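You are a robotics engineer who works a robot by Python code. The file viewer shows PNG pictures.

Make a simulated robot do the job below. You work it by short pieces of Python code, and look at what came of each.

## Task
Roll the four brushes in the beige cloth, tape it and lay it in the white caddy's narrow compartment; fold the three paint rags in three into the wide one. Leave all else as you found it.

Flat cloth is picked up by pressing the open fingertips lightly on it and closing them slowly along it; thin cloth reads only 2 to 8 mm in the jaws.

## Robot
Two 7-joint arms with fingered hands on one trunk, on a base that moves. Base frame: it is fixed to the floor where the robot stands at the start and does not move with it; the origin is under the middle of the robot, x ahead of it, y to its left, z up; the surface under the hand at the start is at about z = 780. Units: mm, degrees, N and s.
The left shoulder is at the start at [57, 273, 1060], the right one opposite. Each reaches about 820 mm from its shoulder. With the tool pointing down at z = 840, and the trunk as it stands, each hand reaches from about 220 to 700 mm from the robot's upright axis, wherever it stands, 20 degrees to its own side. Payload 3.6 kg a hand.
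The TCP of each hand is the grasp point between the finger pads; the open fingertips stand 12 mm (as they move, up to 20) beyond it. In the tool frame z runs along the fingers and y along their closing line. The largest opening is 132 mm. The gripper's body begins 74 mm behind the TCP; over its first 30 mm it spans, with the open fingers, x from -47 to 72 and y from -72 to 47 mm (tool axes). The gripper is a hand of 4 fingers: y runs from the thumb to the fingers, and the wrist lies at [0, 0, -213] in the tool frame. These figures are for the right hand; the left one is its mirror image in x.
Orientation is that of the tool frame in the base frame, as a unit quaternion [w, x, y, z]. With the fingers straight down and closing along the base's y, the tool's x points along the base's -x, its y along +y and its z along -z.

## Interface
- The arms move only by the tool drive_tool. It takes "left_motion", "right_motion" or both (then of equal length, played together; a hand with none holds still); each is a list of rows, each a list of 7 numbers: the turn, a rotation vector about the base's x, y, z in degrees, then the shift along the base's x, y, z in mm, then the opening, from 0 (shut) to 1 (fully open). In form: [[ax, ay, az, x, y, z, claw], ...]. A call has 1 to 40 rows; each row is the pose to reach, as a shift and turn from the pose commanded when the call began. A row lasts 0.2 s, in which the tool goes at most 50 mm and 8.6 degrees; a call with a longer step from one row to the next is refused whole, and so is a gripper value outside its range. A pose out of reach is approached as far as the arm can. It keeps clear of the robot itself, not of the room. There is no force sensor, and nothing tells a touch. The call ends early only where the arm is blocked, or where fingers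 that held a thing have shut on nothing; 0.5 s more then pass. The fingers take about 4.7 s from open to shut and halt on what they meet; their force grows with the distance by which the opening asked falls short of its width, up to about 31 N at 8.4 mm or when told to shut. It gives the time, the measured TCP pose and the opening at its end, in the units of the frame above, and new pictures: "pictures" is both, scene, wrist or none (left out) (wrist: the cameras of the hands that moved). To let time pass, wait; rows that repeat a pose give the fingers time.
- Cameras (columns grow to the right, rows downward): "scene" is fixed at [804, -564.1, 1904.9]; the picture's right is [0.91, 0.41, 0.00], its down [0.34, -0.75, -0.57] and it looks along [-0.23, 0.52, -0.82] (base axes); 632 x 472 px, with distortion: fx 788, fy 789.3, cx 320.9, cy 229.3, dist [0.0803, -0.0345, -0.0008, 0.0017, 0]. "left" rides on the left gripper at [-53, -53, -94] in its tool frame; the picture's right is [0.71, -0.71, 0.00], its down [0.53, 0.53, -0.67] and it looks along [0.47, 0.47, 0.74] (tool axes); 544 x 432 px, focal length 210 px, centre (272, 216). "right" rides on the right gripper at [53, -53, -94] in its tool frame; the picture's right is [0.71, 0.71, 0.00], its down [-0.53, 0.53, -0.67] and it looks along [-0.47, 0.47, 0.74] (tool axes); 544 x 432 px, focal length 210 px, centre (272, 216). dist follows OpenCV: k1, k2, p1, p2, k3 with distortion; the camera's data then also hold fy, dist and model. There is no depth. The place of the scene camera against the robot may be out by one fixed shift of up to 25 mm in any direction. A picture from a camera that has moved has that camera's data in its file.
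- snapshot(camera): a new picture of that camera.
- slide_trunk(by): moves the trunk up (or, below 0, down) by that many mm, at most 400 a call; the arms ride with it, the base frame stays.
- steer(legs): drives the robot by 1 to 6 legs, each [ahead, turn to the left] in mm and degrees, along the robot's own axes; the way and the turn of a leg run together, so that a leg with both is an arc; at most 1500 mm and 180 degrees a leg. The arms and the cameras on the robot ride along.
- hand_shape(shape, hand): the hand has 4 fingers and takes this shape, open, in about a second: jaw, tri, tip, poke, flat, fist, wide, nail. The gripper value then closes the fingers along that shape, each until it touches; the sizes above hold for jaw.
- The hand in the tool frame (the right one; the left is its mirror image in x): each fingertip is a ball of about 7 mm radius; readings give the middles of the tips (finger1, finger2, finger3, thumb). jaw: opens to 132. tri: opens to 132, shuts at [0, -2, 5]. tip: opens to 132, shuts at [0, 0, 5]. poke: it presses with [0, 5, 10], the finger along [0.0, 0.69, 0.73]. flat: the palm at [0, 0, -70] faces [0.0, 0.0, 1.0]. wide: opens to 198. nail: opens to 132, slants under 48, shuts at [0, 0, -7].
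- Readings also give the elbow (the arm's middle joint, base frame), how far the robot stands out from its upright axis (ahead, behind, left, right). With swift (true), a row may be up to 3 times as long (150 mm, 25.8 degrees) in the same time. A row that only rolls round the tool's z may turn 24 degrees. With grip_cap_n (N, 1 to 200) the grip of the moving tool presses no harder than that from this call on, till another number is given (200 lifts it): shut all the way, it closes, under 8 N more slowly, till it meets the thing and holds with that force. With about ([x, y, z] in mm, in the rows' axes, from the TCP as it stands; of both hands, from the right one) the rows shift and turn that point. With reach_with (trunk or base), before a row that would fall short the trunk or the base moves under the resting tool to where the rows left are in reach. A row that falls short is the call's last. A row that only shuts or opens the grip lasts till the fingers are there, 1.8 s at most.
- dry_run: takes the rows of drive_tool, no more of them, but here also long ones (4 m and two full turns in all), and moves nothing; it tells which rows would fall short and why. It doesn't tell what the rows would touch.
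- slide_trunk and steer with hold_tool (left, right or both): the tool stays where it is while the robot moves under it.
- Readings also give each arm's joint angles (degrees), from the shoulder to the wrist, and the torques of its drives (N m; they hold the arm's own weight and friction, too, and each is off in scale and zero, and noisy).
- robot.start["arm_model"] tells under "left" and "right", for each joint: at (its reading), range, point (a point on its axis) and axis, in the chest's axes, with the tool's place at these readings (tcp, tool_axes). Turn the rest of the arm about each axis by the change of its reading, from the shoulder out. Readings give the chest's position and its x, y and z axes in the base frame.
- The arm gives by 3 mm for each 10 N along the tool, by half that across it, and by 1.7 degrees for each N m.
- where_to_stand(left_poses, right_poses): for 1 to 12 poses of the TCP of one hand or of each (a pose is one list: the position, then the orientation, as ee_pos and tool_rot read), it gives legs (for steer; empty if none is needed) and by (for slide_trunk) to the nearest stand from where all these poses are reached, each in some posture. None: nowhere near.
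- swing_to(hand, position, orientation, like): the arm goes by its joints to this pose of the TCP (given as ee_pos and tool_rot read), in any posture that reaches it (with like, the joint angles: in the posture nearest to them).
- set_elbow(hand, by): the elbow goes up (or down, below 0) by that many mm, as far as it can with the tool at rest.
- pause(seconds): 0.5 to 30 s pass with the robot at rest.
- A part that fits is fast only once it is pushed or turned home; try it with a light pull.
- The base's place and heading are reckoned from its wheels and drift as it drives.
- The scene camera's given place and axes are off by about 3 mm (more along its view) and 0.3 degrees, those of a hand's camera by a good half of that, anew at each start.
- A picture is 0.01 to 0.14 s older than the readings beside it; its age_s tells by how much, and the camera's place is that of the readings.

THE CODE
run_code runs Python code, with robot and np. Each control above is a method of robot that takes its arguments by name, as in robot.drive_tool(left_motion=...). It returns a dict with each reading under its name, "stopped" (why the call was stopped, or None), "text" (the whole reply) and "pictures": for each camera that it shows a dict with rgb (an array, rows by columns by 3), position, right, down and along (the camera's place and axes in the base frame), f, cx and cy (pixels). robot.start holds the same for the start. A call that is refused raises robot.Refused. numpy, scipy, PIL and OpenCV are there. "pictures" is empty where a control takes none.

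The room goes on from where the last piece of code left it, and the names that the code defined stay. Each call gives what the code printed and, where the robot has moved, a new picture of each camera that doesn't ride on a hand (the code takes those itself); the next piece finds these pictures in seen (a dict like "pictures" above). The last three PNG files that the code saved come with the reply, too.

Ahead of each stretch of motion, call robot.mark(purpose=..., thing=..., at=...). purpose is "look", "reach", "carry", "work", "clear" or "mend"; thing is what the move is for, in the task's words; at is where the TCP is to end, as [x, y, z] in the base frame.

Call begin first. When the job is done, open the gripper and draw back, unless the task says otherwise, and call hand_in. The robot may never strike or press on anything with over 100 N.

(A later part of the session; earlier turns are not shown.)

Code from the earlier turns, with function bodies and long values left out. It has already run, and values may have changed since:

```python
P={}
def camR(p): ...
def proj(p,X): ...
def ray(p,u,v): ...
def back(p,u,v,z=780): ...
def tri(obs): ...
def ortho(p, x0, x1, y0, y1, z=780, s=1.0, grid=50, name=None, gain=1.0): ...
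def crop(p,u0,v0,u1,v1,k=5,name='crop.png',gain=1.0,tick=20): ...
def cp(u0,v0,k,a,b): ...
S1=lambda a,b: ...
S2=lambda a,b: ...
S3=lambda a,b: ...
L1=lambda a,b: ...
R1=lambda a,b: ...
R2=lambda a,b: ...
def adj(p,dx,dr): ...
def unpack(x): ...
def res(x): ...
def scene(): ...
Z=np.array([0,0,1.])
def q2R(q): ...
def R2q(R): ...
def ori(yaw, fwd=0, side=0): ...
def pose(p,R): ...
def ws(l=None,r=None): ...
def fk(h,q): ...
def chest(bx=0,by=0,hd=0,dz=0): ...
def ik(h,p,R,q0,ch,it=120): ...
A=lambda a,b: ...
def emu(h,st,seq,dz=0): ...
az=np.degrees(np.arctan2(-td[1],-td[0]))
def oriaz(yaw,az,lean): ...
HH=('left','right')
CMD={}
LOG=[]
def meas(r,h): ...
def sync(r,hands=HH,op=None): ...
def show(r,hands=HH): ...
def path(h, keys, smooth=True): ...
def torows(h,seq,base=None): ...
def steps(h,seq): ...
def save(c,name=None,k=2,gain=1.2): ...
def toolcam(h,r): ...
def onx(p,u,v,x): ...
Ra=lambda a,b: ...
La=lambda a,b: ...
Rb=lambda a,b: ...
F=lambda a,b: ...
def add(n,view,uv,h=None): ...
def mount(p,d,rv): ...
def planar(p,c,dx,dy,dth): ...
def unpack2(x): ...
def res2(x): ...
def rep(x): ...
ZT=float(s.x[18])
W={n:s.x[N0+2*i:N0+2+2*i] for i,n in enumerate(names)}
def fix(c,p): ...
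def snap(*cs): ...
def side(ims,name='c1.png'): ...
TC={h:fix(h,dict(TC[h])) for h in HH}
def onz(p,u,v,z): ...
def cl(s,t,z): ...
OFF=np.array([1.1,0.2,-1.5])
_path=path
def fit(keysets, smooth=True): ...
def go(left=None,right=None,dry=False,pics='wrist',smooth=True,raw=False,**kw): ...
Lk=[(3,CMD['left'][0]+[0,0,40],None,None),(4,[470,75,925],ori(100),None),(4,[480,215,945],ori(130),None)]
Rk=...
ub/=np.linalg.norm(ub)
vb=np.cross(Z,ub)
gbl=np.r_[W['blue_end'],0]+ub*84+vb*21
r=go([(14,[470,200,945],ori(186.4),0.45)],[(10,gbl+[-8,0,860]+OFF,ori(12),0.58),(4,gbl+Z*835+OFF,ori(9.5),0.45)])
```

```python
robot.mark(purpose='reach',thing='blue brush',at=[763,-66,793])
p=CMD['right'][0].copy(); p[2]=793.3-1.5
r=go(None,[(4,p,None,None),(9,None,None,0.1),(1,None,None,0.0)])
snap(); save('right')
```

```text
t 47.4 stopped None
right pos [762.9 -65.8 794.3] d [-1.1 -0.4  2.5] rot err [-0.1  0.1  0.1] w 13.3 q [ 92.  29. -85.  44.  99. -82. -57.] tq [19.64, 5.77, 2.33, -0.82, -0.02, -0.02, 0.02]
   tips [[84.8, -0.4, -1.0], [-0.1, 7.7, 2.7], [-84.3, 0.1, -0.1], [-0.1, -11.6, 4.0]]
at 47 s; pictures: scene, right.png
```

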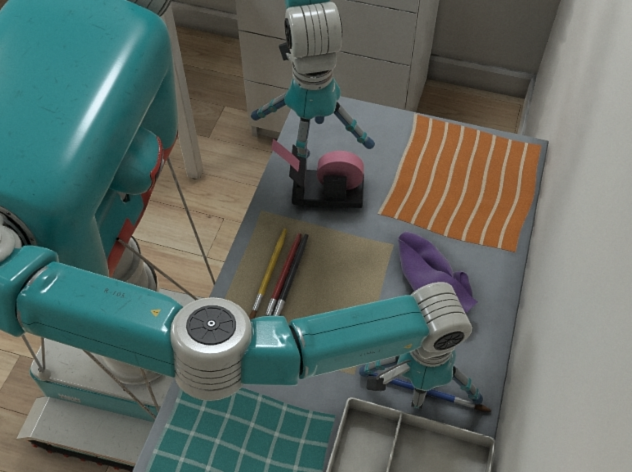

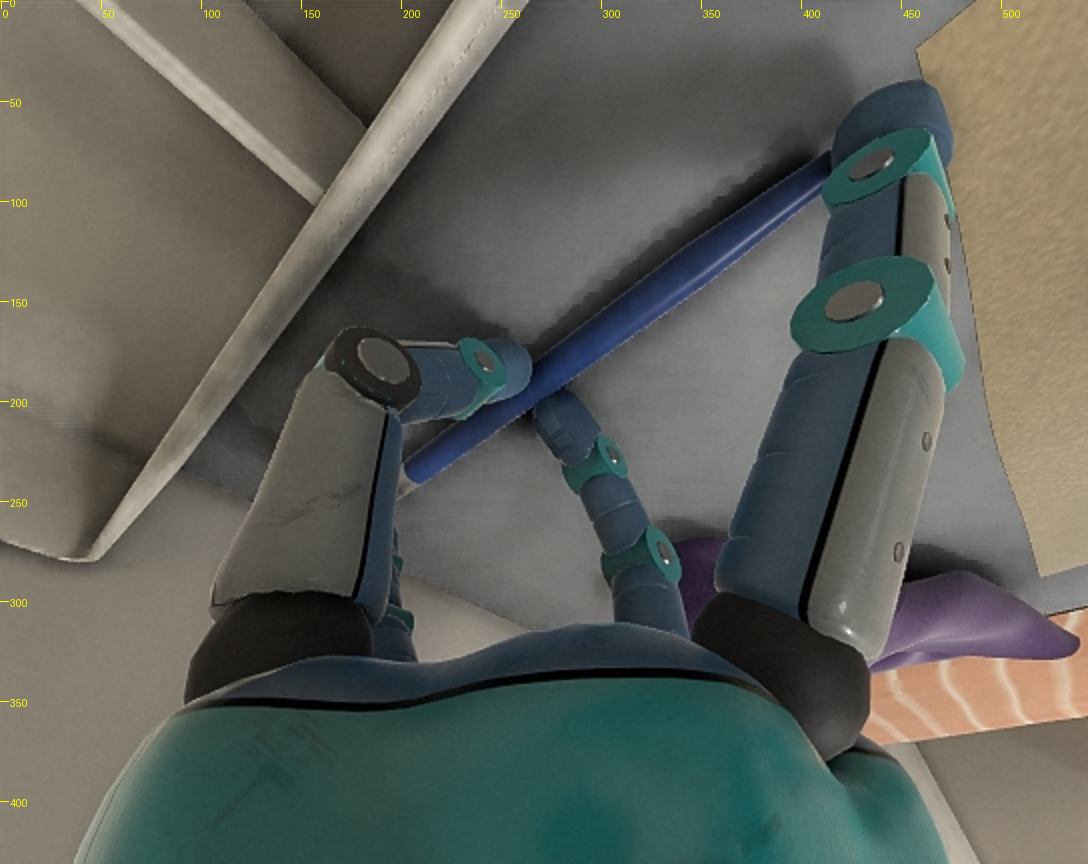

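```python
robot.mark(purpose='carry',thing='blue brush',at=[755,-60,830])
p=CMD['right'][0].copy()
r=go(None,[(3,p+[0,0,18],None,None),(2,p+[-8,6,40],None,None)])
snap(); save('right'); ortho(P['scene'],620,920,-220,80,z=ZT+40,s=3,name='c3.png',gain=1.3,grid=25)
```

```text
t 48.8 stopped stopped in row 5 (right hand): the held thing left the tool; the commanded pose is now the measured one
right pos [754.6 -59.1 832.9] d [-1.4  0.3  1.1] rot err [-0.1  0.1  0. ] w 0.0 q [ 96.  32. -86.  49. 102. -84. -54.] tq [20.89, 6.96, 2.96, -0.53, 0.03, -0.07, 0.01]
   tips [[96.1, -0.4, -9.4], [0.1, 4.7, 6.6], [-95.8, -0.9, -9.8], [0.2, -6.4, 6.3]]
t: 48.8
left_ee_pos: [468.4, 200.3, 946.8]
left_tool_rot: [0.002, 0.999, 0.054, -0.002]
left_width: 59.7
left_shape: tip
left_fingertips: [[-96.0, -0.4, -9.7], [0.5, 36.8, 5.6], [94.1, 0.5, -7.9], [0.0, -36.2, 5.6]]
left_joint angles: [142.9, 51.1, -121.2, 115.2, -46.7, 59.4, 150.6]
left_joint torques: [10.75, 1.41, 3.16, -3.18, 0.15, 0.03, 0.1]
left_elbow: [301.1, 399.2, 1290.0]
right_ee_pos: [75
at 49 s; pictures: scene, right.png, c3.png
```

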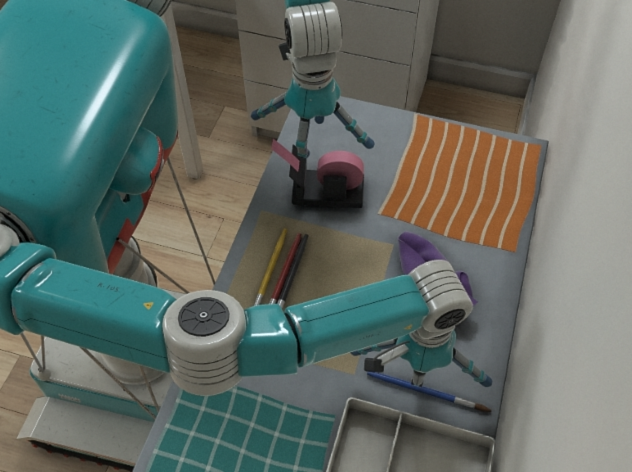

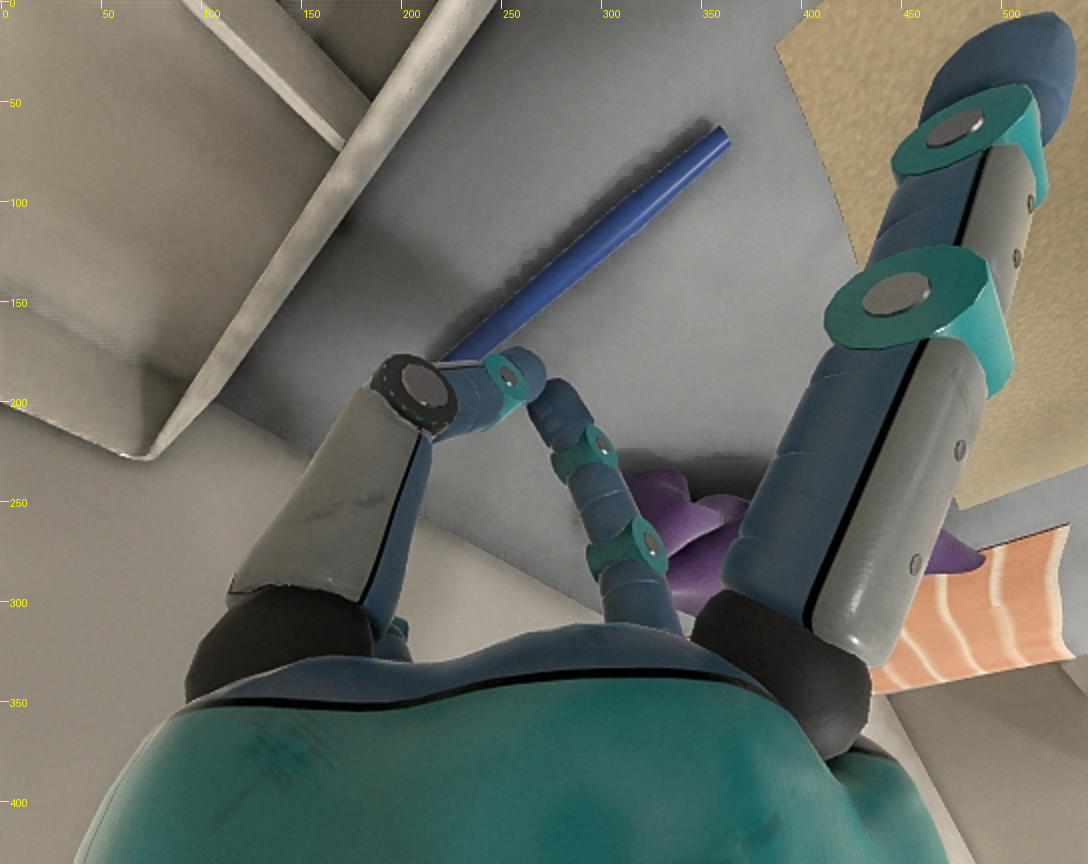

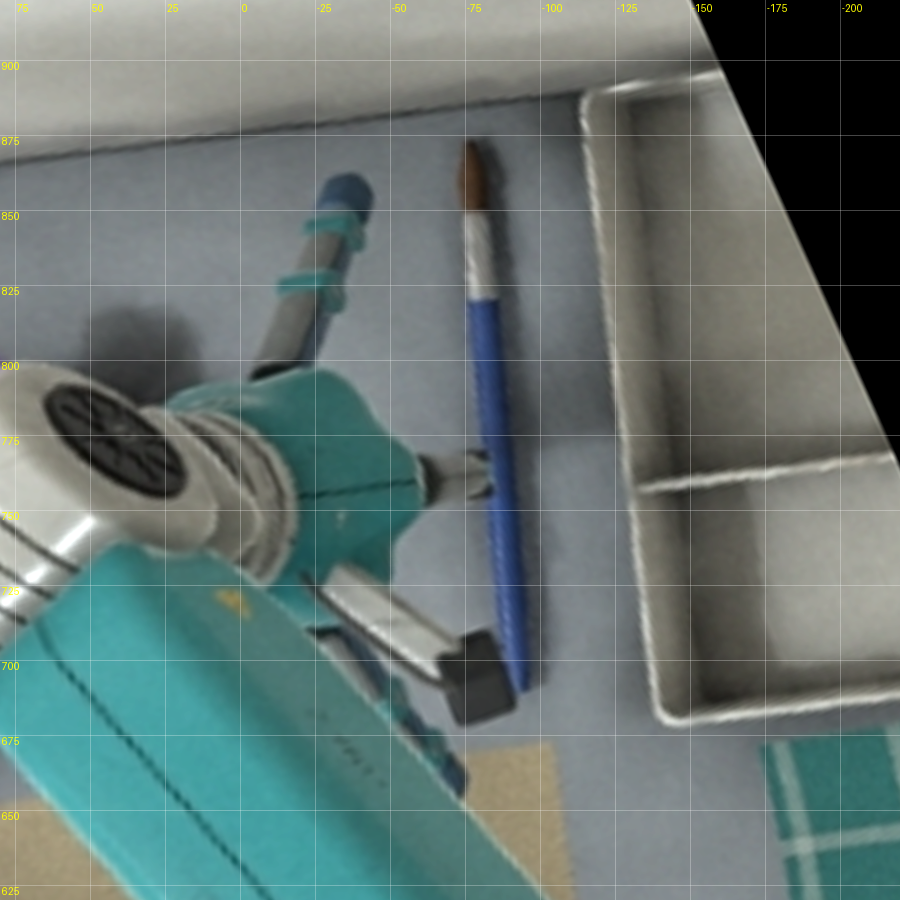

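```python
def resync(r,hands=HH):
    for h in hands:
        p,R=meas(r,h); CMD[h][0]=p; CMD[h][1]=R
resync(r,('right',))
e=back(P['right'],*F(726,133),ZT+3); print(e)
sv=P['scene']; t=back(sv,491.5,410.5,ZT+4); e2=back(sv,368,374.5,ZT+4); print(t,e2)
ub=np.array([np.cos(np.radians(5.3)),np.sin(np.radians(5.3)),0]); vb=np.cross(Z,ub)
c=np.r_[e[:2],0]+ub*82; print(c)
robot.mark(purpose='mend',thing='blue brush',at=list(c+vb*48+Z*792))
r=go(None,[(2,c+vb*27+Z*846,ori(5.3),None)],pics=None)
r=robot.hand_shape(shape='nail',hand='right'); CMD['right'][2]=1.0
r=go(None,[(8,c+vb*27+Z*838,None,0.66),(3,c+vb*27+Z*812,None,0.54),(3,c+vb*27+Z*791,None,None),(6,c+vb*50+Z*791,None,None)])
snap(); save('right'); ortho(P['right'],660,900,-180,60,z=ZT+2,s=3,name='c1.png',gain=1.6,grid=25)
```

```text
[682.59070147 -78.06728807 787.0072516 ]
[875.8533538  -59.31720595 788.0072516 ] [687.7970538  -80.23381583 788.0072516 ]
[764.24012672 -70.4928999    0.        ]
t 49.7 stopped None
right pos [761.3 -43.5 846.2] d [-0.4  0.1  0.2] rot err [-0.   0.1 -0.1] w 0.0 q [ 98.  27. -86.  41. 103. -86. -53.] tq [21.35, 7.11, 2.23, -0.52, -0.02, -0.01, 0.09]
   tips [[87.0, -0.3, -2.7], [0.4, 4.4, 4.4], [-86.6, 0.0, -2.0], [1.3, -6.3, 5.3]]
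t 56.1 stopped None
right pos [760.3 -22.  794.2] d [ 0.7 -1.3  3.2] rot err [ 0.5 -0.1 -0.1] w 71.4 q [ 94.  21. -85.  34. 100. -83. -54.] tq [17.05, 4.04, 1.61, 0.38, 0.19, 0.21, 0.08]
   tips [[93.6, 0.6, -7.7], [-0.4, 42.0, 4.3], [-95.8, 0.5, -9.4], [0.0, -42.4, 4.6]]
at 56 s; pictures: scene, right.png, c1.png
```

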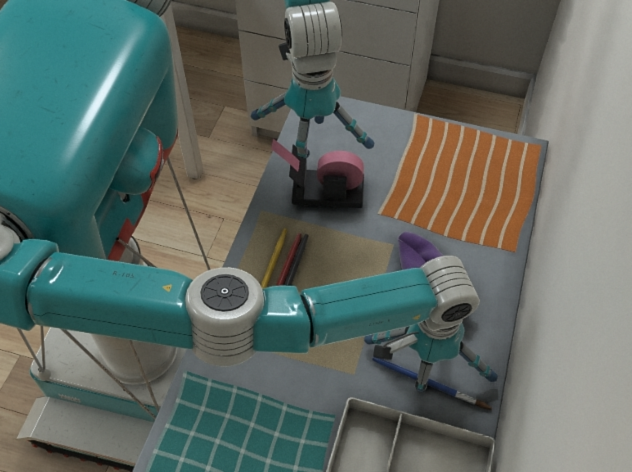

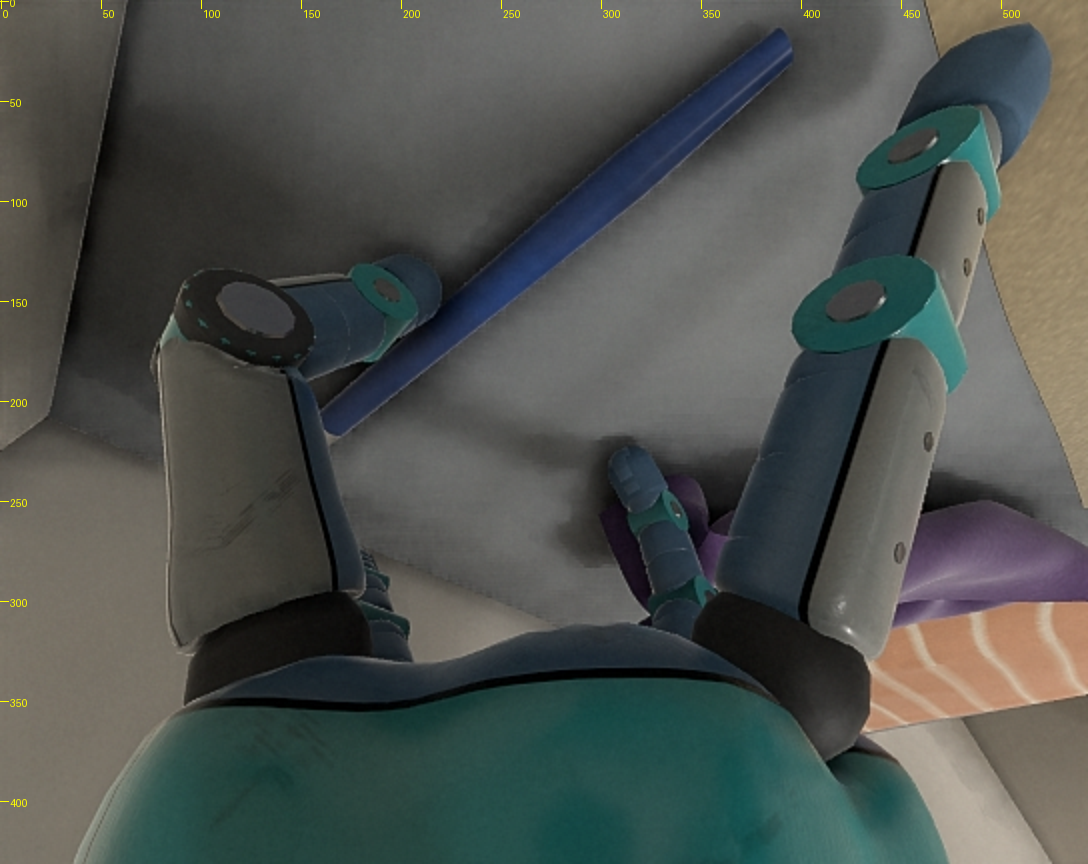

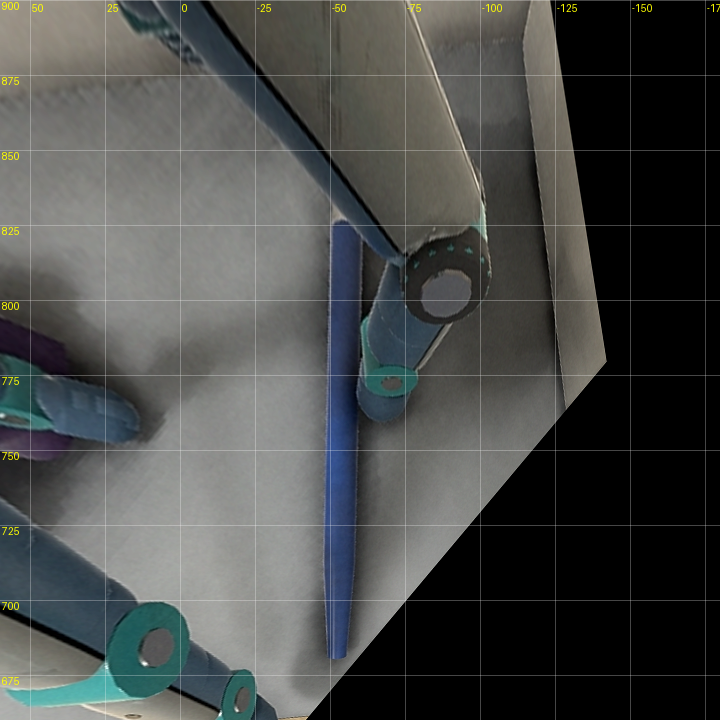

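```python
robot.mark(purpose='mend',thing='blue brush',at=[767,-52,783])
r=go(None,[(2,[762,-27,800],None,0.5),(8,[767,-51.5,798],ori(9.5),0.16),(3,[767,-51.5,782.3],None,None),(1,None,None,None)],smooth=False,pics=None)
snap(); save('right',name='c1.png')
r=go(None,[(1,None,None,0.0)],pics=None)
robot.mark(purpose='carry',thing='blue brush',at=[750,-48,835])
p=CMD['right'][0].copy()
r=go(None,[(3,p+[0,0,24],None,None),(2,p+[-15,4,52],None,None)])
snap(); save('right')
```

```text
t 59.4 stopped None
right pos [767.5 -51.7 782. ] d [ 0.5 -0.2 -0.3] rot err [ 0.1 -0.2 -0.2] w 20.3 q [ 92.  25. -87.  38. 101. -80. -59.] tq [20.0, 6.07, 1.85, -0.16, -0.06, 0.06, 0.05]
   tips [[93.4, 0.0, -6.1], [0.6, 17.1, -7.0], [-95.4, -0.2, -9.5], [0.3, -17.6, -7.3]]
t 60.7 stopped None
right pos [768.  -51.9 782.8] d [ 1.  -0.4  0.5] rot err [ 0.1 -0.3 -0.2] w 7.0 q [ 92.  25. -87.  38. 101. -80. -59.] tq [19.58, 6.15, 1.65, 0.2, 0.07, -0.07, 0.06]
   tips [[90.9, -0.4, -5.4], [0.2, 8.8, -7.3], [-89.8, 0.2, -4.0], [-0.7, -9.7, -7.0]]
t 62.2 stopped None
right pos [752.1 -48.  834.2] d [ 0.1 -0.5 -0.1] rot err [-0.   0.1 -0.2] w 6.6 q [ 96.  30. -85.  48. 101. -85. -54.] tq [21.24, 6.2, 2.87, -0.63, 0.08, -0.07, -0.04]
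   tips [[79.8, 0.7, 2.1], [0.4, 10.1, -7.6], [-83.4, 0.3, 0.5], [-0.7, -9.7, -7.0]]
at 62 s; pictures: scene, c1.png, right.png
```

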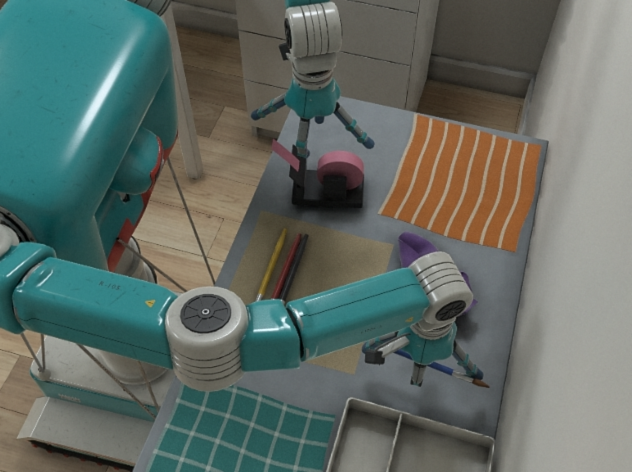

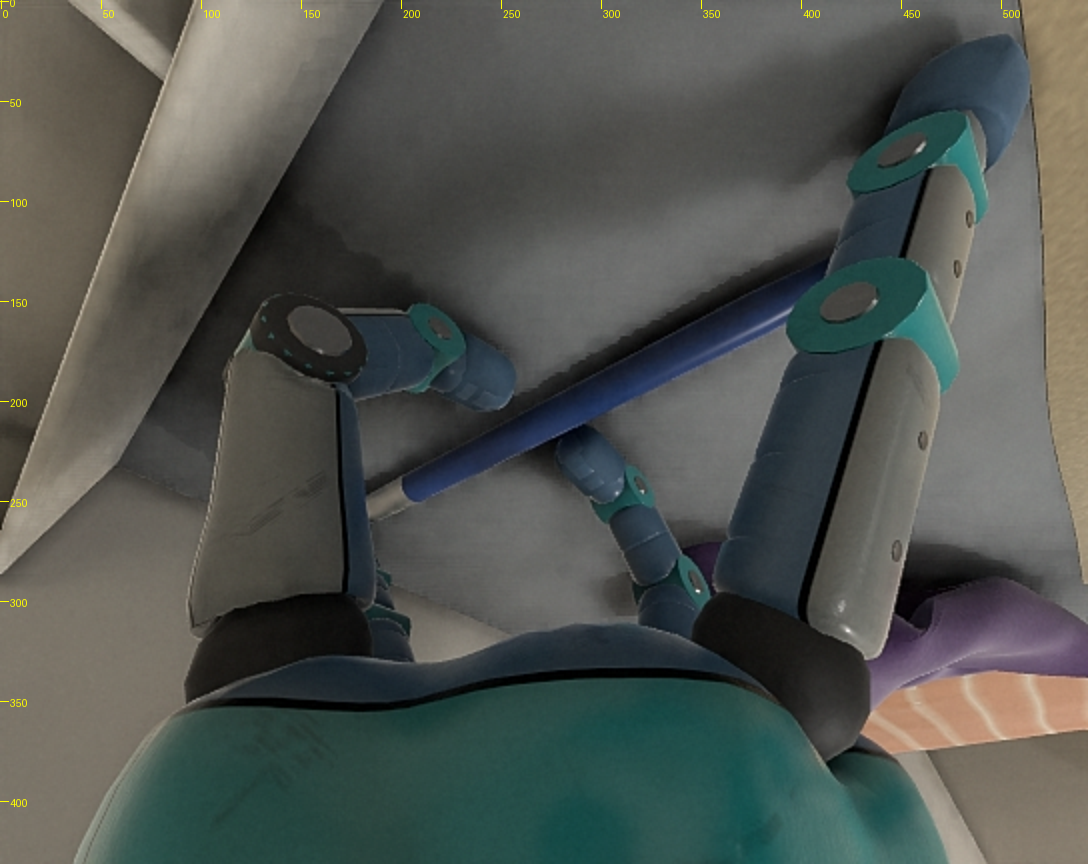

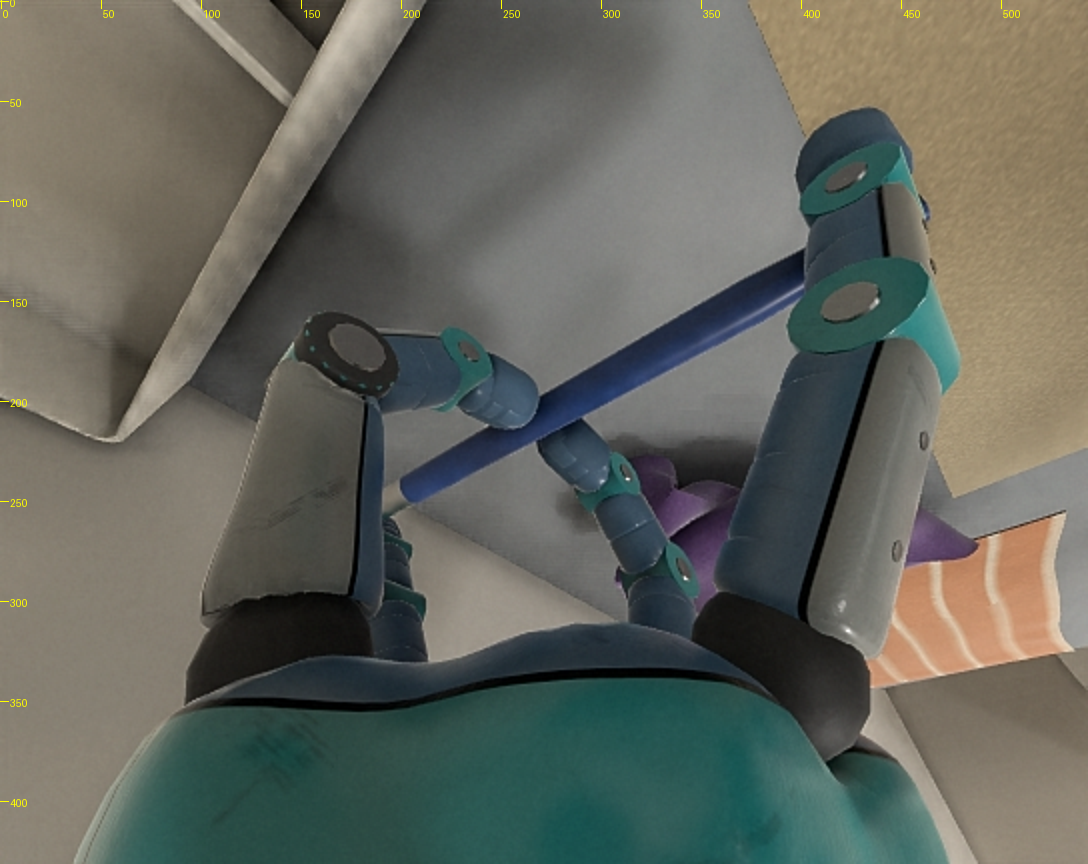

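```python
Rk=[(5,[650,-25,860],ori(-20),None),(6,cl(85,8,845),ori(-68),None),(3,cl(68.5,8,818),ori(-73.2),None)]
go(None,Rk,dry=True)
robot.mark(purpose='carry',thing='blue brush',at=list(cl(68.5,8,803)))
r=go(None,Rk)
snap(); save('right'); ortho(P['right'],400,600,-140,180,z=ZT+5,s=3,name='c1.png',gain=1.4,grid=25)
for h,pp in(('right',[F(800,270),F(408,489)]),):
    X=[onz(TC[h],*a,-6.5) for a in pp]; d=X[0]-X[-1]; print(h,X,np.degrees(np.arctan(d[1]/d[0])))
```

```text
14 rows {'right': (np.float64(33.4), np.float64(8.0))}
every row is in reach
right fingertips at the last pose, as now bent (base frame): [[458.0, 103.0, 815.0], [491.0, 29.0, 825.0], [506.0, -54.0, 818.0], [472.0, 24.0, 825.0]]
t 65.4 stopped None
right pos [481.   26.6 818. ] d [-0.2 -0.3 -0. ] rot err [0. 0. 0.] w 6.6 q [107.  35. -93. 112.  99. -70.  88.] tq [14.99, 4.56, 3.75, -0.6, -0.02, 0.08, -0.03]
   tips [[79.8, 0.7, 2.1], [0.4, 10.1, -7.6], [-83.4, 0.3, 0.5], [-0.7, -9.7, -7.0]]
right [array([64.5,  7.7, -6.5]), array([-51.8, -11.5,  -6.5])] 9.374420802143712
at 65 s; pictures: scene, right.png, c1.png
```

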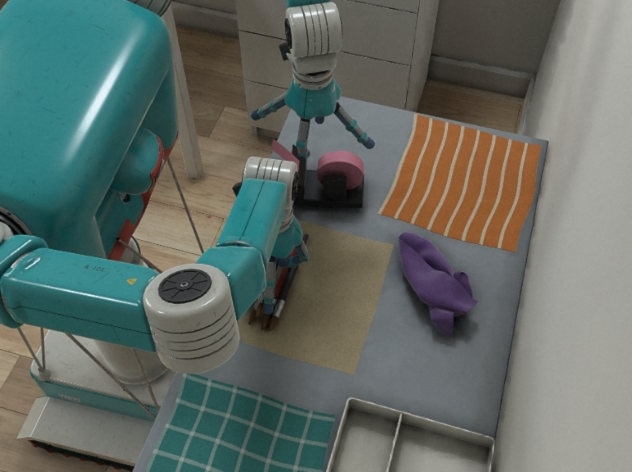

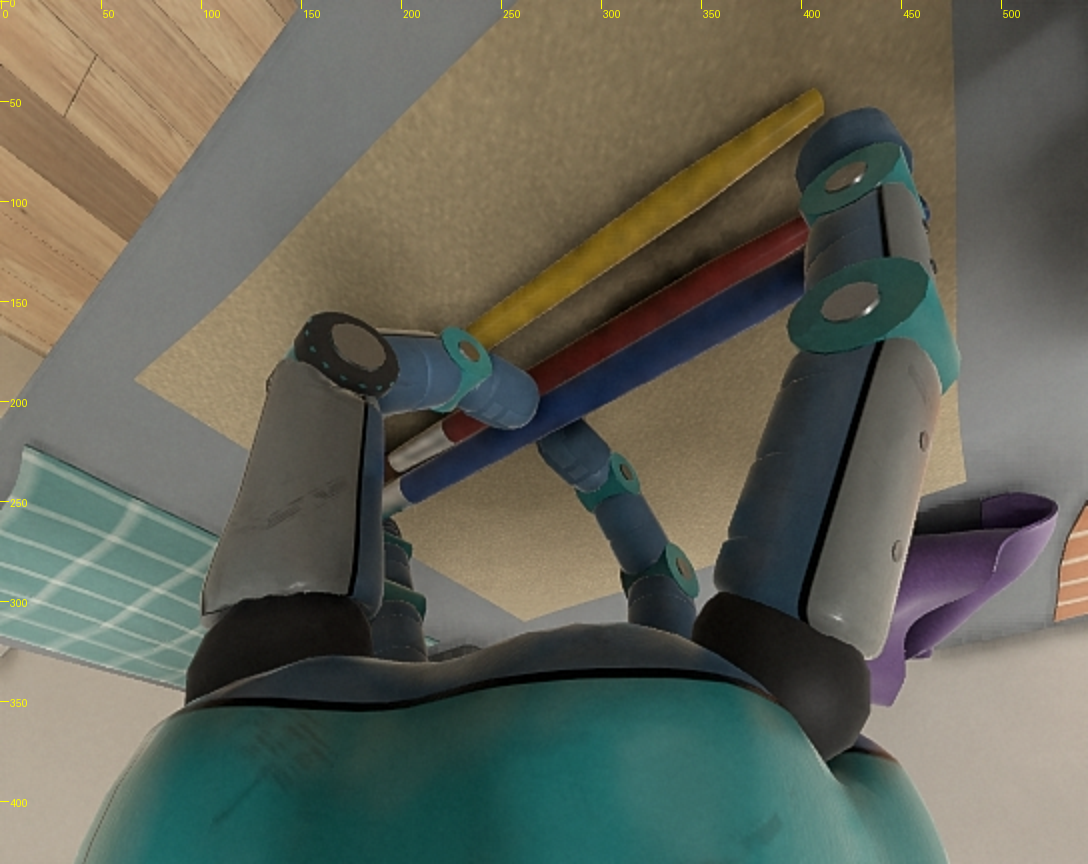

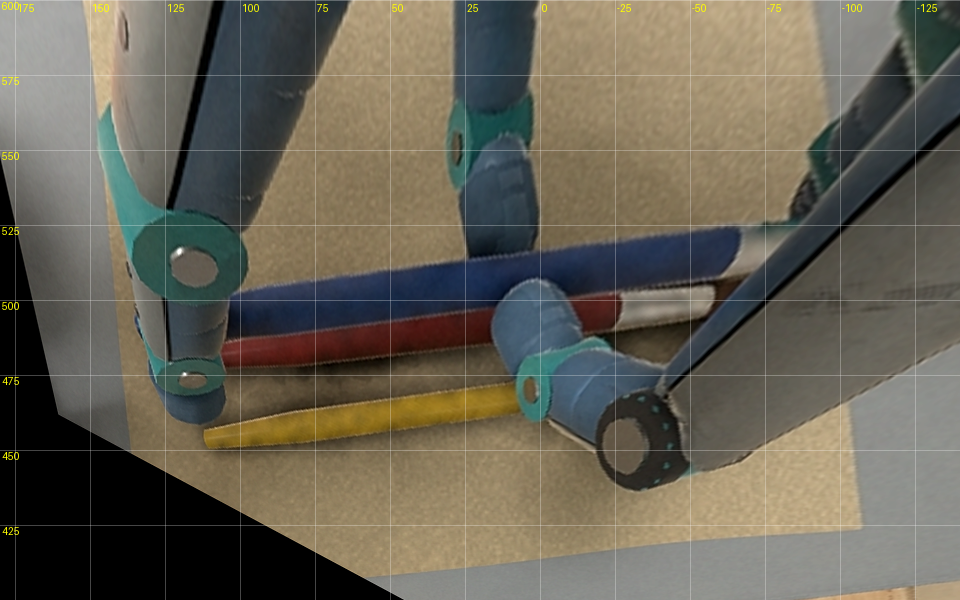

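```python
robot.mark(purpose='carry',thing='blue brush',at=[478.5,26.5,803])
r=go(None,[(3,[478.8,26.7,803],ori(-74),None),(1,None,None,None),(2,None,None,0.14)],pics=None)
robot.mark(purpose='clear',thing='blue brush',at=[445,-70,880])
r=go(None,[(2,CMD['right'][0]+[0,0,35],None,0.2),(10,[440,-70,875],ori(6.4),0.55)],pics=None)
r=robot.hand_shape(shape='tip',hand='right'); CMD['right'][2]=1.0
snap(); save('right'); ortho(P['right'],380,700,-140,180,z=ZT+3,s=3,name='c1.png',gain=1.4,grid=25); ortho(P['left'],380,700,-140,180,z=ZT+3,s=3,name='c2.png',gain=1.2,grid=25)
```

```text
t 67.4 stopped None
right pos [478.8  26.4 803.3] d [ 0.  -0.3  0.3] rot err [-0.   0.2 -0.2] w 17.9 q [105.  34. -94. 112.  97. -69.  90.] tq [15.52, 5.27, 3.5, -0.42, 0.06, 0.01, 0.04]
   tips [[94.0, 0.1, -7.7], [-0.1, 16.0, -7.5], [-94.6, 0.0, -8.3], [-0.1, -15.8, -7.5]]
t 70.7 stopped None
right pos [439.8 -70.7 874.9] d [-0.2 -0.7 -0.1] rot err [-0.1 -0.   0. ] w 71.8 q [105.  54. -82. 134. 102. -78.  12.] tq [13.06, 3.11, 2.98, -0.92, 0.05, 0.05, 0.0]
   tips [[96.0, -0.3, -10.1], [1.0, 43.2, 5.3], [-94.6, 0.0, -8.3], [-1.1, -42.7, 5.2]]
at 72 s; pictures: scene, right.png, c1.png, c2.png
```

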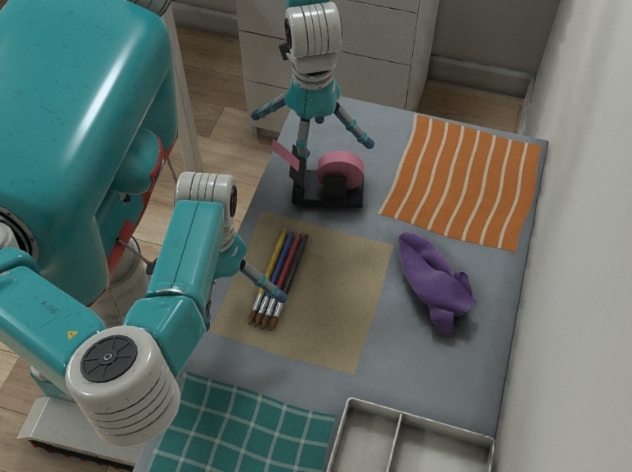

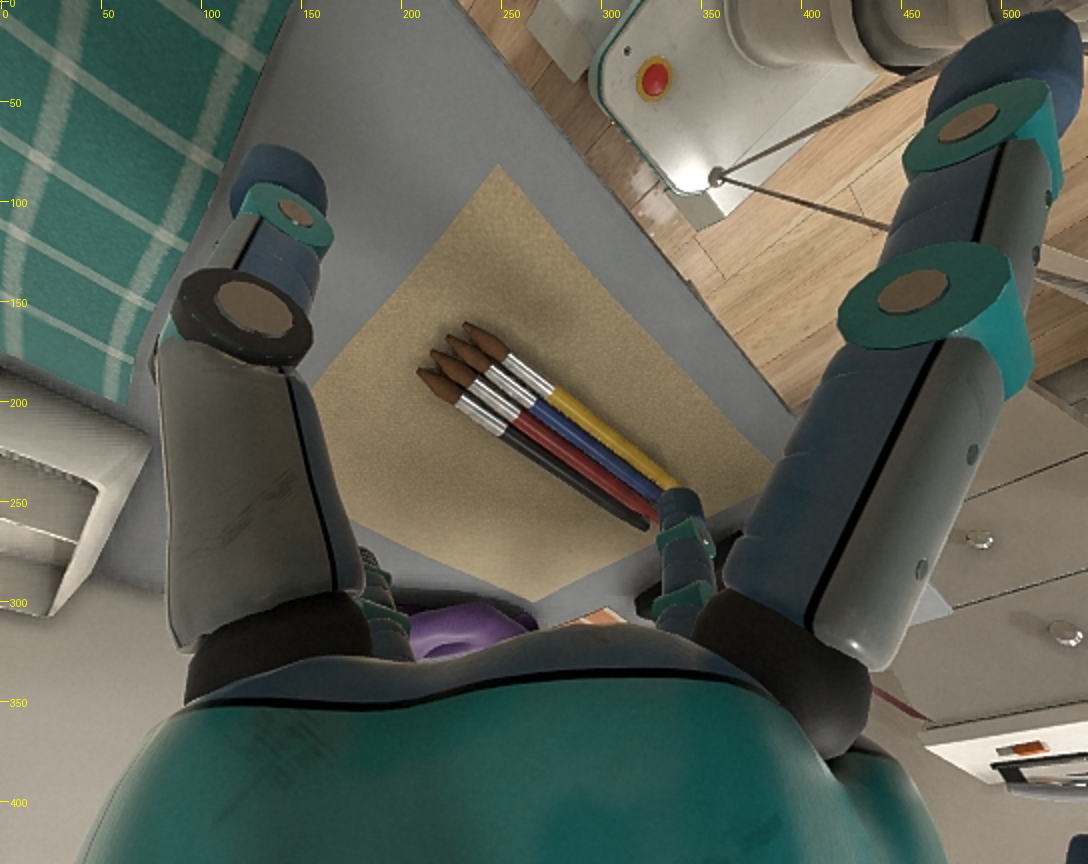

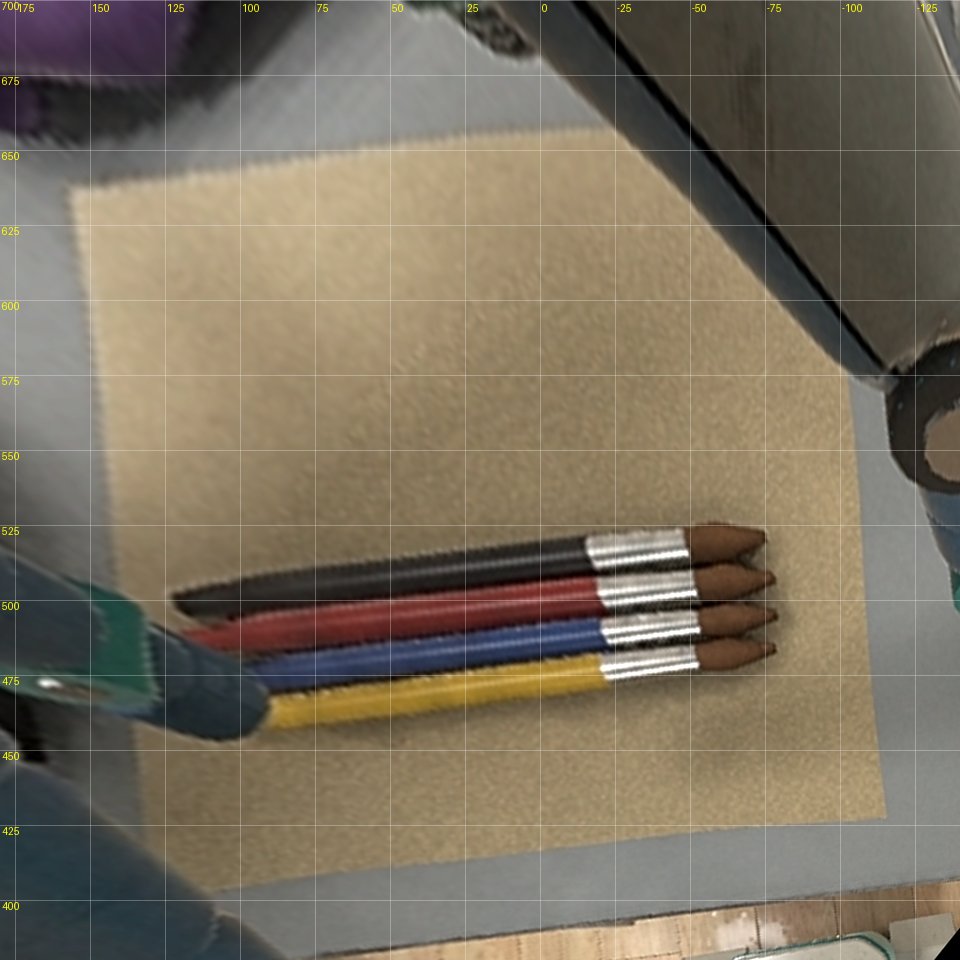

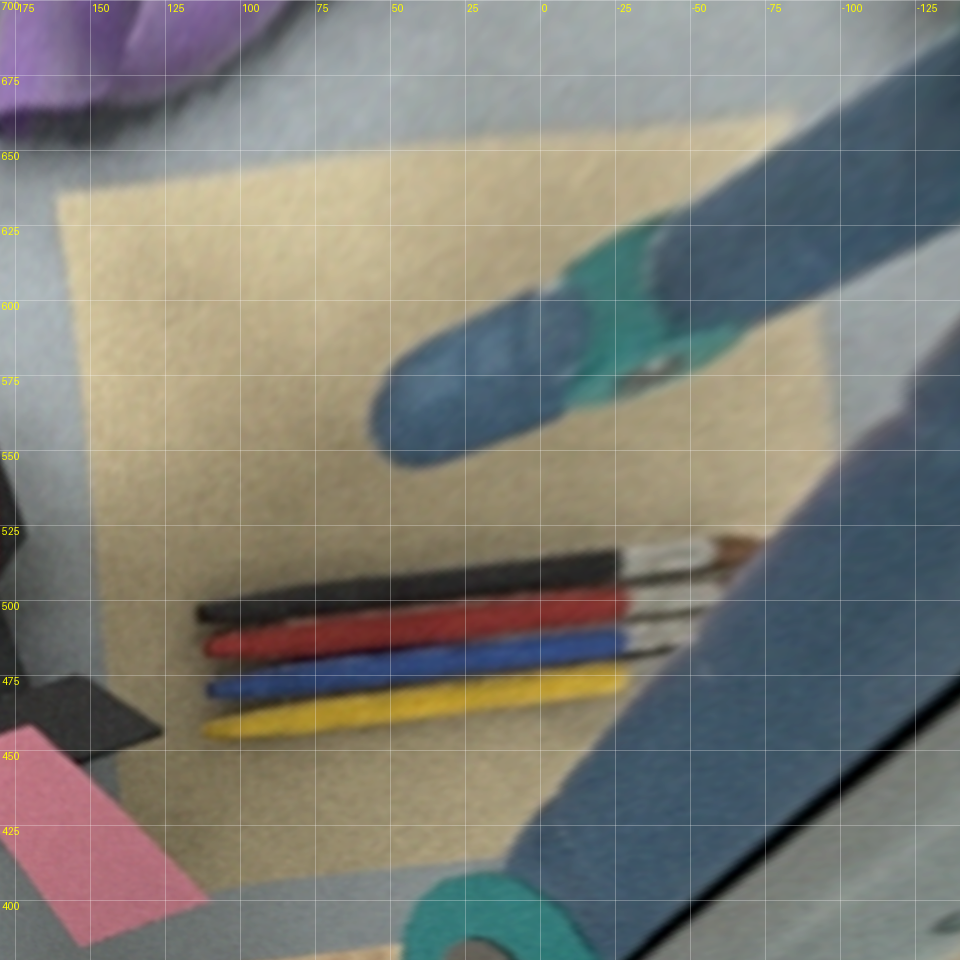

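```python
YL,YR=186.4,6.4
OF={'left':np.array([1.1,0.2,-1.8]),'right':np.array([0.,0.2,0.])}
def tipat(h,X,R,tz=5.0): return np.asarray(X,float)-R.apply([0,0,tz])+OF[h]   # commanded TCP for a pinch centre X
RL,RR_=ori(YL,14),ori(YR,14)
ZL,ZR=784.3,782.7
Lk=[(6,[430,110,925],ori(YL,6),0.36),(6,tipat('left',cl(8,82,830),RL),RL,0.26),(5,tipat('left',cl(8,82,ZL+8.5),RL),None,None)]
Rk=[(6,[432,-70,865],ori(YR,6),0.72),(6,tipat('right',cl(8,-82,825),RR_),RR_,0.45),(5,tipat('right',cl(8,-82,ZR+8.5),RR_),None,0.26)]
t=go(Lk,Rk,dry=True)
if 'fall short' not in t:
    robot.mark(purpose='reach',thing='beige cloth',at=list(cl(8,-82,797)))
    r=go(Lk,Rk,grip_cap_n=20)
    snap(); save('left'); save('right')
```

```text
17 rows {'left': (np.float64(22.3), np.float64(1.3)), 'right': (np.float64(7.1), np.float64(1.3))}
left hand would fall short: row 13, 14, 15, 16, 17 (row 13: the arm would meet the robot's body; short by 10.0 mm and 0.0 degrees; another posture of the arm reaches the last pose; with reach_with the robot looks for a place from which the rows are in reach)
left fingertips at the last pose, as now bent (base frame): [[317.0, 84.0, 783.0], [417.0, 57.0, 792.0], [500.0, 103.0, 828.0], [409.0, 130.0, 792.0]]
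right fingertips at the last pose, as now bent (base frame): [[335.0, -80.0, 782.0], [423.0, 2.0, 790.0], [520.0, -60.0, 827.0], [440.0, -141.0, 790.0]]
at 72 s; pictures: scene
```

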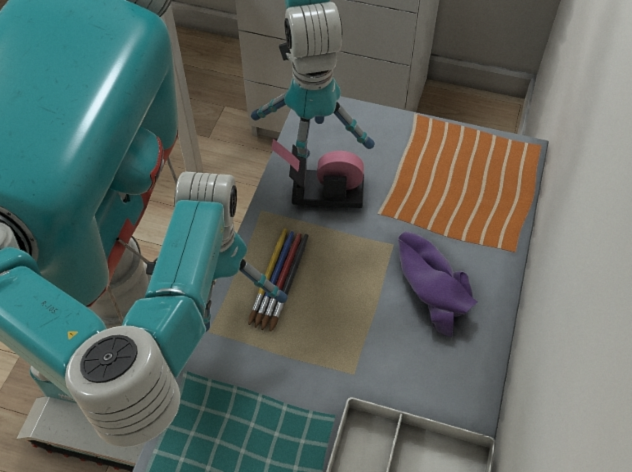

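```python
for lean in(9,6):
  RL,RR_=ori(YL,lean),ori(YR,lean)
  Lk=[(6,[432,110,925],ori(YL,4),0.36),(6,tipat('left',cl(8,82,830),RL),RL,0.26),(5,tipat('left',cl(8,82,ZL+8.5),RL),None,None)]
  Rk=[(6,[432,-70,865],ori(YR,4),0.72),(6,tipat('right',cl(8,-82,825),RR_),RR_,0.45),(5,tipat('right',cl(8,-82,ZR+8.5),RR_),None,0.26)]
  L2=[(4,tipat('left',cl(8,66,ZL+8.5),RL),None,0),(4,tipat('left',cl(50,66,ZL+50),RL),ori(YL,3),0),(4,tipat('left',cl(100,66,ZL+22),RL),ori(YL,-3),0)]
  R2_=[(4,tipat('right',cl(8,-66,ZR+8.5),RR_),None,0),(4,tipat('right',cl(50,-66,ZR+50),RR_),ori(YR,3),0),(4,tipat('right',cl(100,-66,ZR+22),RR_),ori(YR,-3),0)]
  t=go(Lk+L2,Rk+R2_,dry=True)
```

```text
29 rows {'left': (np.float64(22.1), np.float64(1.5)), 'right': (np.float64(19.8), np.float64(1.5))}
left hand would fall short: row 15, 16, 17, 18, 19, 20, 21 (row 15: the arm would meet the robot's body; short by 3.0 mm and 0.0 degrees; another posture of the arm reaches the last pose; with reach_with the robot looks for a place from which the rows are in reach)
left fingertips at the last pose, as now bent (base frame): [[410.0, 78.0, 825.0], [509.0, 51.0, 806.0], [599.0, 98.0, 814.0], [501.0, 124.0, 806.0]]
right fingertips at the last pose, as now bent (base frame): [[425.0, -54.0, 824.0], [512.0, 28.0, 803.0], [615.0, -33.0, 812.0], [528.0, -115.0, 803.0]]
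29 rows {'left': (np.float64(22.1), np.float64(1.5)), 'right': (np.float64(19.8), np.float64(1.5))}
left hand would fall short: row 20, 21 (row 20: the arm would meet the robot's body; short by 6.0 mm and 0.0 degrees; another posture of the arm reaches the last pose; with reach_with the robot looks for a place from which the rows are in reach)
left fingertips at the last pose, as now bent (base frame): [[410.0, 78.0, 825.0], [509.0, 51.0, 806.0], [599.0, 99.0, 814.0], [501.0, 124.0, 806.0]]
right fingertips at the last pose, as now bent (base frame): [[426.0, -54.0, 824.0], [512.0, 28.0, 803.0], [615.0, -33.0, 812.0], [528.0, -115.0, 803.0]]
at 72 s; pictures: scene
```

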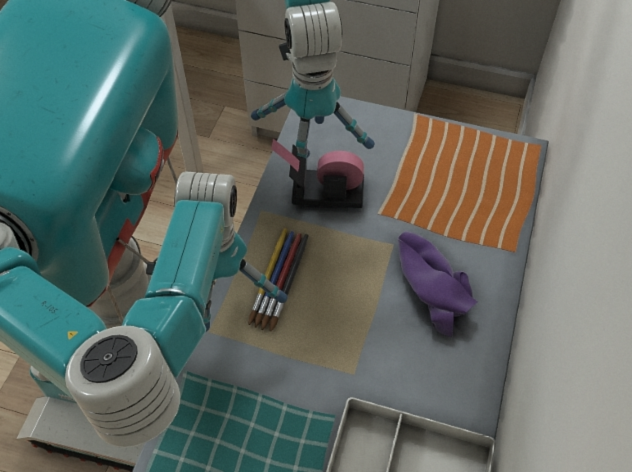

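```python
def emuz(dz,left=None,right=None):
    kw={}
    for h,seq in(('left',left),('right',right)):
        if seq: kw[h+'_motion']=torows(h,[(np.array(p,float)-Z*dz,R,0.2) for p,R in seq])
    return [l[:170] for l in robot.dry_run(**kw)['text'].split('\n') if 'fingertips' not in l]
for dz in(60,100,150):
  for lean in(10,16):
    RL,RR_=ori(YL,lean),ori(YR,lean)
    print(dz,lean,emuz(dz,[(cl(8,82,830),RL),(cl(8,82,797),RL),(cl(8,66,797),RL),(cl(232,82,797),ori(YL,0)),(cl(0,66,800),ori(YL,5))],[(cl(8,-82,830),RR_),(cl(8,-82,797),RR_),(cl(8,-66,797),RR_),(cl(232,-82,797),ori(YR,0)),(cl(0,-66,800),ori(YR,5))]))
  print('  tape',emuz(dz,[([450,180,950],ori(150)),([385,180,930],oriaz(110,az,35)),([406,188,898],oriaz(110,az,35))]))
```

```text
60 10 ["left hand would fall short: row 1, 2, 3, 4, 5 (row 1: the arm would meet the robot's body; short by 32.0 mm and 2.0 degrees; another posture of the arm reaches the last p"]
60 16 ["left hand would fall short: row 1, 2, 3, 4, 5 (row 1: the arm would meet the robot's body; short by 52.0 mm and 4.0 degrees; another posture of the arm reaches the last p"]
  tape ['left hand would fall short: row 2, 3 (row 2: joint 4 at its end (1 is at the shoulder); short by 16.0 mm and 13.0 degrees; the last pose is in reach with the trunk moved ']
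100 10 ["left hand would fall short: row 1, 2, 3, 4, 5 (row 1: the arm would meet the robot's body; short by 62.0 mm and 3.0 degrees; another posture of the arm reaches the last p"]
100 16 ["left hand would fall short: row 1, 2, 3, 4, 5 (row 1: the arm would meet the robot's body; short by 82.0 mm and 5.0 degrees; another posture of the arm reaches the last p"]
  tape ['left hand would fall short: row 2, 3 (row 2: joint 4, 7 at its end (1 is at the shoulder); short by 15.0 mm and 11.0 degrees; the last pose is in reach with the trunk mov']
150 10 ["left hand would fall short: row 1, 2, 3, 4, 5 (row 1: the arm would meet the robot's body; short by 103.0 mm and 3.0 degrees; another posture of the arm reaches the last "]
150 16 ["left hand would fall short: row 1, 2, 3, 4, 5 (row 1: the arm would meet the robot's body; short by 118.0 mm and 6.0 degrees; another posture of the arm reaches the last "]
  tape ['left hand would fall short: row 2 (row 2: joint 4, 7 at its end (1 is at the shoulder); short by 9.0 mm and 7.0 degrees; another posture of the arm reaches the last pose;']
at 72 s; pictures: scene
```

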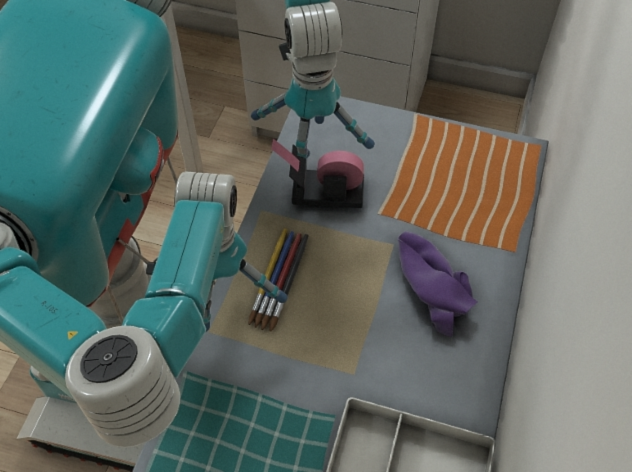

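```python
def emuz(dz,left=None,right=None,dx=0):
    kw={}; hd=np.radians(9.7); sh=np.array([np.cos(hd),np.sin(hd),0])*dx+Z*dz
    for h,seq in(('left',left),('right',right)):
        if seq: kw[h+'_motion']=torows(h,[(np.array(p,float)-sh,R,0.2) for p,R in seq])
    return [l[:150] for l in robot.dry_run(**kw)['text'].split('\n') if 'fingertips' not in l]
for dz,dx in((-40,0),(-80,0),(0,-40),(-40,-30)):
  for lean in(10,16):
    RL,RR_=ori(YL,lean),ori(YR,lean)
    print(dz,dx,lean,emuz(dz,[(cl(8,82,830),RL),(cl(8,82,797),RL),(cl(8,66,797),RL),(cl(232,82,797),ori(YL,0)),(cl(0,66,800),ori(YL,5))],[(cl(8,-82,830),RR_),(cl(8,-82,797),RR_),(cl(8,-66,797),RR_),(cl(232,-82,797),ori(YR,0)),(cl(0,-66,800),ori(YR,5))],dx))
  print('  tape',emuz(dz,[([450,180,950],ori(150)),([385,180,930],oriaz(110,az,35)),([406,188,898],oriaz(110,az,35))],None,dx))
```

```text
-40 0 10 ['every row is in reach']
-40 0 16 ["left hand would fall short: row 2, 3 (row 2: the arm would meet the robot's body; short by 7.0 mm and 0.0 degrees; another posture of the arm reaches "]
  tape ['left hand would fall short: row 2, 3 (row 2: joint 1, 4 at its end (1 is at the shoulder); short by 7.0 mm and 5.0 degrees; the last pose is in reach ']
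-80 0 10 ['every row is in reach']
-80 0 16 ['every row is in reach']
  tape ['every row is in reach']
0 -40 10 ["left hand would fall short: row 3 (row 3: the arm would meet the robot's body; short by 8.0 mm and 0.0 degrees; another posture of the arm reaches the"]
0 -40 16 ["left hand would fall short: row 2, 3, 4 (row 2: the arm would meet the robot's body; short by 34.0 mm and 0.0 degrees; another posture of the arm reac"]
  tape ['every row is in reach']
-40 -30 10 ['every row is in reach']
-40 -30 16 ["left hand would fall short: row 3 (row 3: the arm would meet the robot's body; short by 8.0 mm and 0.0 degrees; another posture of the arm reaches the"]
  tape ['every row is in reach']
at 72 s; pictures: scene
```

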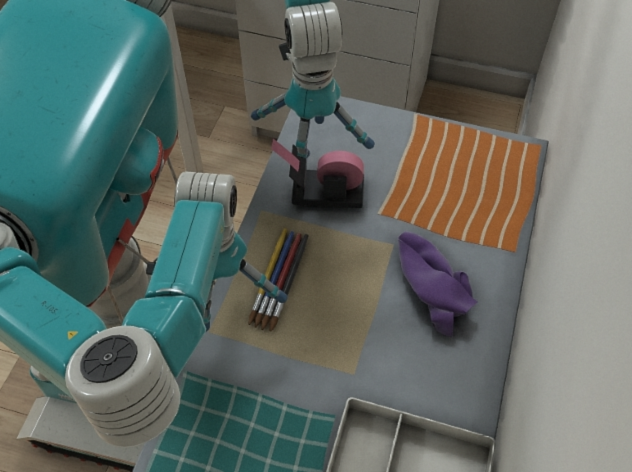

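```python
robot.mark(purpose='reach',thing='beige cloth',at=list(cl(8,-82,797)))
r=robot.slide_trunk(by=-80,hold_tool='both'); show(r); print(r['chest position'],r['chest axes'],r['robot x, y, heading'])
resync(r); OF={'left':np.zeros(3),'right':np.zeros(3)}
RL,RR_=ori(YL,13),ori(YR,13)
Lk=[(6,[432,110,925],ori(YL,5),0.36),(6,tipat('left',cl(8,82,830),RL),RL,0.26),(5,tipat('left',cl(8,82,ZL+9),RL),None,None)]
Rk=[(6,[432,-70,865],ori(YR,5),0.72),(6,tipat('right',cl(8,-82,825),RR_),RR_,0.45),(5,tipat('right',cl(8,-82,ZR+9),RR_),None,0.26)]
L2=[(4,tipat('left',cl(8,66,ZL+8.5),RL),None,0),(4,tipat('left',cl(50,66,ZL+50),RL),ori(YL,3),0),(4,tipat('left',cl(100,66,ZL+22),RL),ori(YL,-3),0)]
R2_=[(4,tipat('right',cl(8,-66,ZR+8.5),RR_),None,0),(4,tipat('right',cl(50,-66,ZR+50),RR_),ori(YR,3),0),(4,tipat('right',cl(100,-66,ZR+22),RR_),ori(YR,-3),0)]
t=go(Lk+L2,Rk+R2_,dry=True)
if 'fall short' not in t:
    r=go(Lk,Rk,grip_cap_n=20)
    snap(); save('left'); save('right')
```

```text
t 73.4 stopped None
left pos [468.5 200.  948.5] d [-1.5  0.   3.5] rot err [-0.2  0.1 -0.1] w 59.7 q [ 154.   56. -117.  111.  -40.   73.  149.] tq [9.04, -0.06, 3.01, -3.71, 0.0, -0.05, 0.16]
   tips [[-96.0, -0.4, -9.7], [0.5, 36.8, 5.6], [94.1, 0.5, -7.9], [0.0, -36.2, 5.6]]
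right pos [439.6 -70.2 876.2] d [-0.4 -0.2  1.2] rot err [ 0.  -0.1 -0.1] w 131.4 q [117.  59. -74. 132. 117. -84.  11.] tq [11.79, 2.52, 2.68, -1.94, -0.05, 0.11, 0.05]
   tips [[96.0, -0.3, -10.1], [-0.4, 73.0, 4.8], [-94.6, 0.0, -8.3], [-0.3, -73.3, 5.5]]
[146.1, 10.3, 949.8] [[0.973, 0.1666, -0.1599], [-0.1688, 0.9857, 0.0], [0.1576, 0.027, 0.9871]] [116.0, 1.5, 9.7]
29 rows {'left': (np.float64(21.9), np.float64(2.5)), 'right': (np.float64(19.8), np.float64(2.5))}
right hand would fall short: row 15, 16, 17, 18 (row 15: joint 4, 6 at its end (1 is at the shoulder); short by 9.0 mm and 0.0 degrees; another posture of the arm reaches the last pose; with reach_with the robot looks for a place from which the rows are in reach)
left fingertips at the last pose, as now bent (base frame): [[410.0, 78.0, 823.0], [509.0, 51.0, 804.0], [599.0, 98.0, 812.0], [501.0, 124.0, 804.0]]
right fingertips at the last pose, as now bent (base frame): [[425.0, -54.0, 823.0], [512.0, 29.0, 803.0], [615.0, -33.0, 811.0], [528.0, -116.0, 803.0]]
at 73 s; pictures: scene
```

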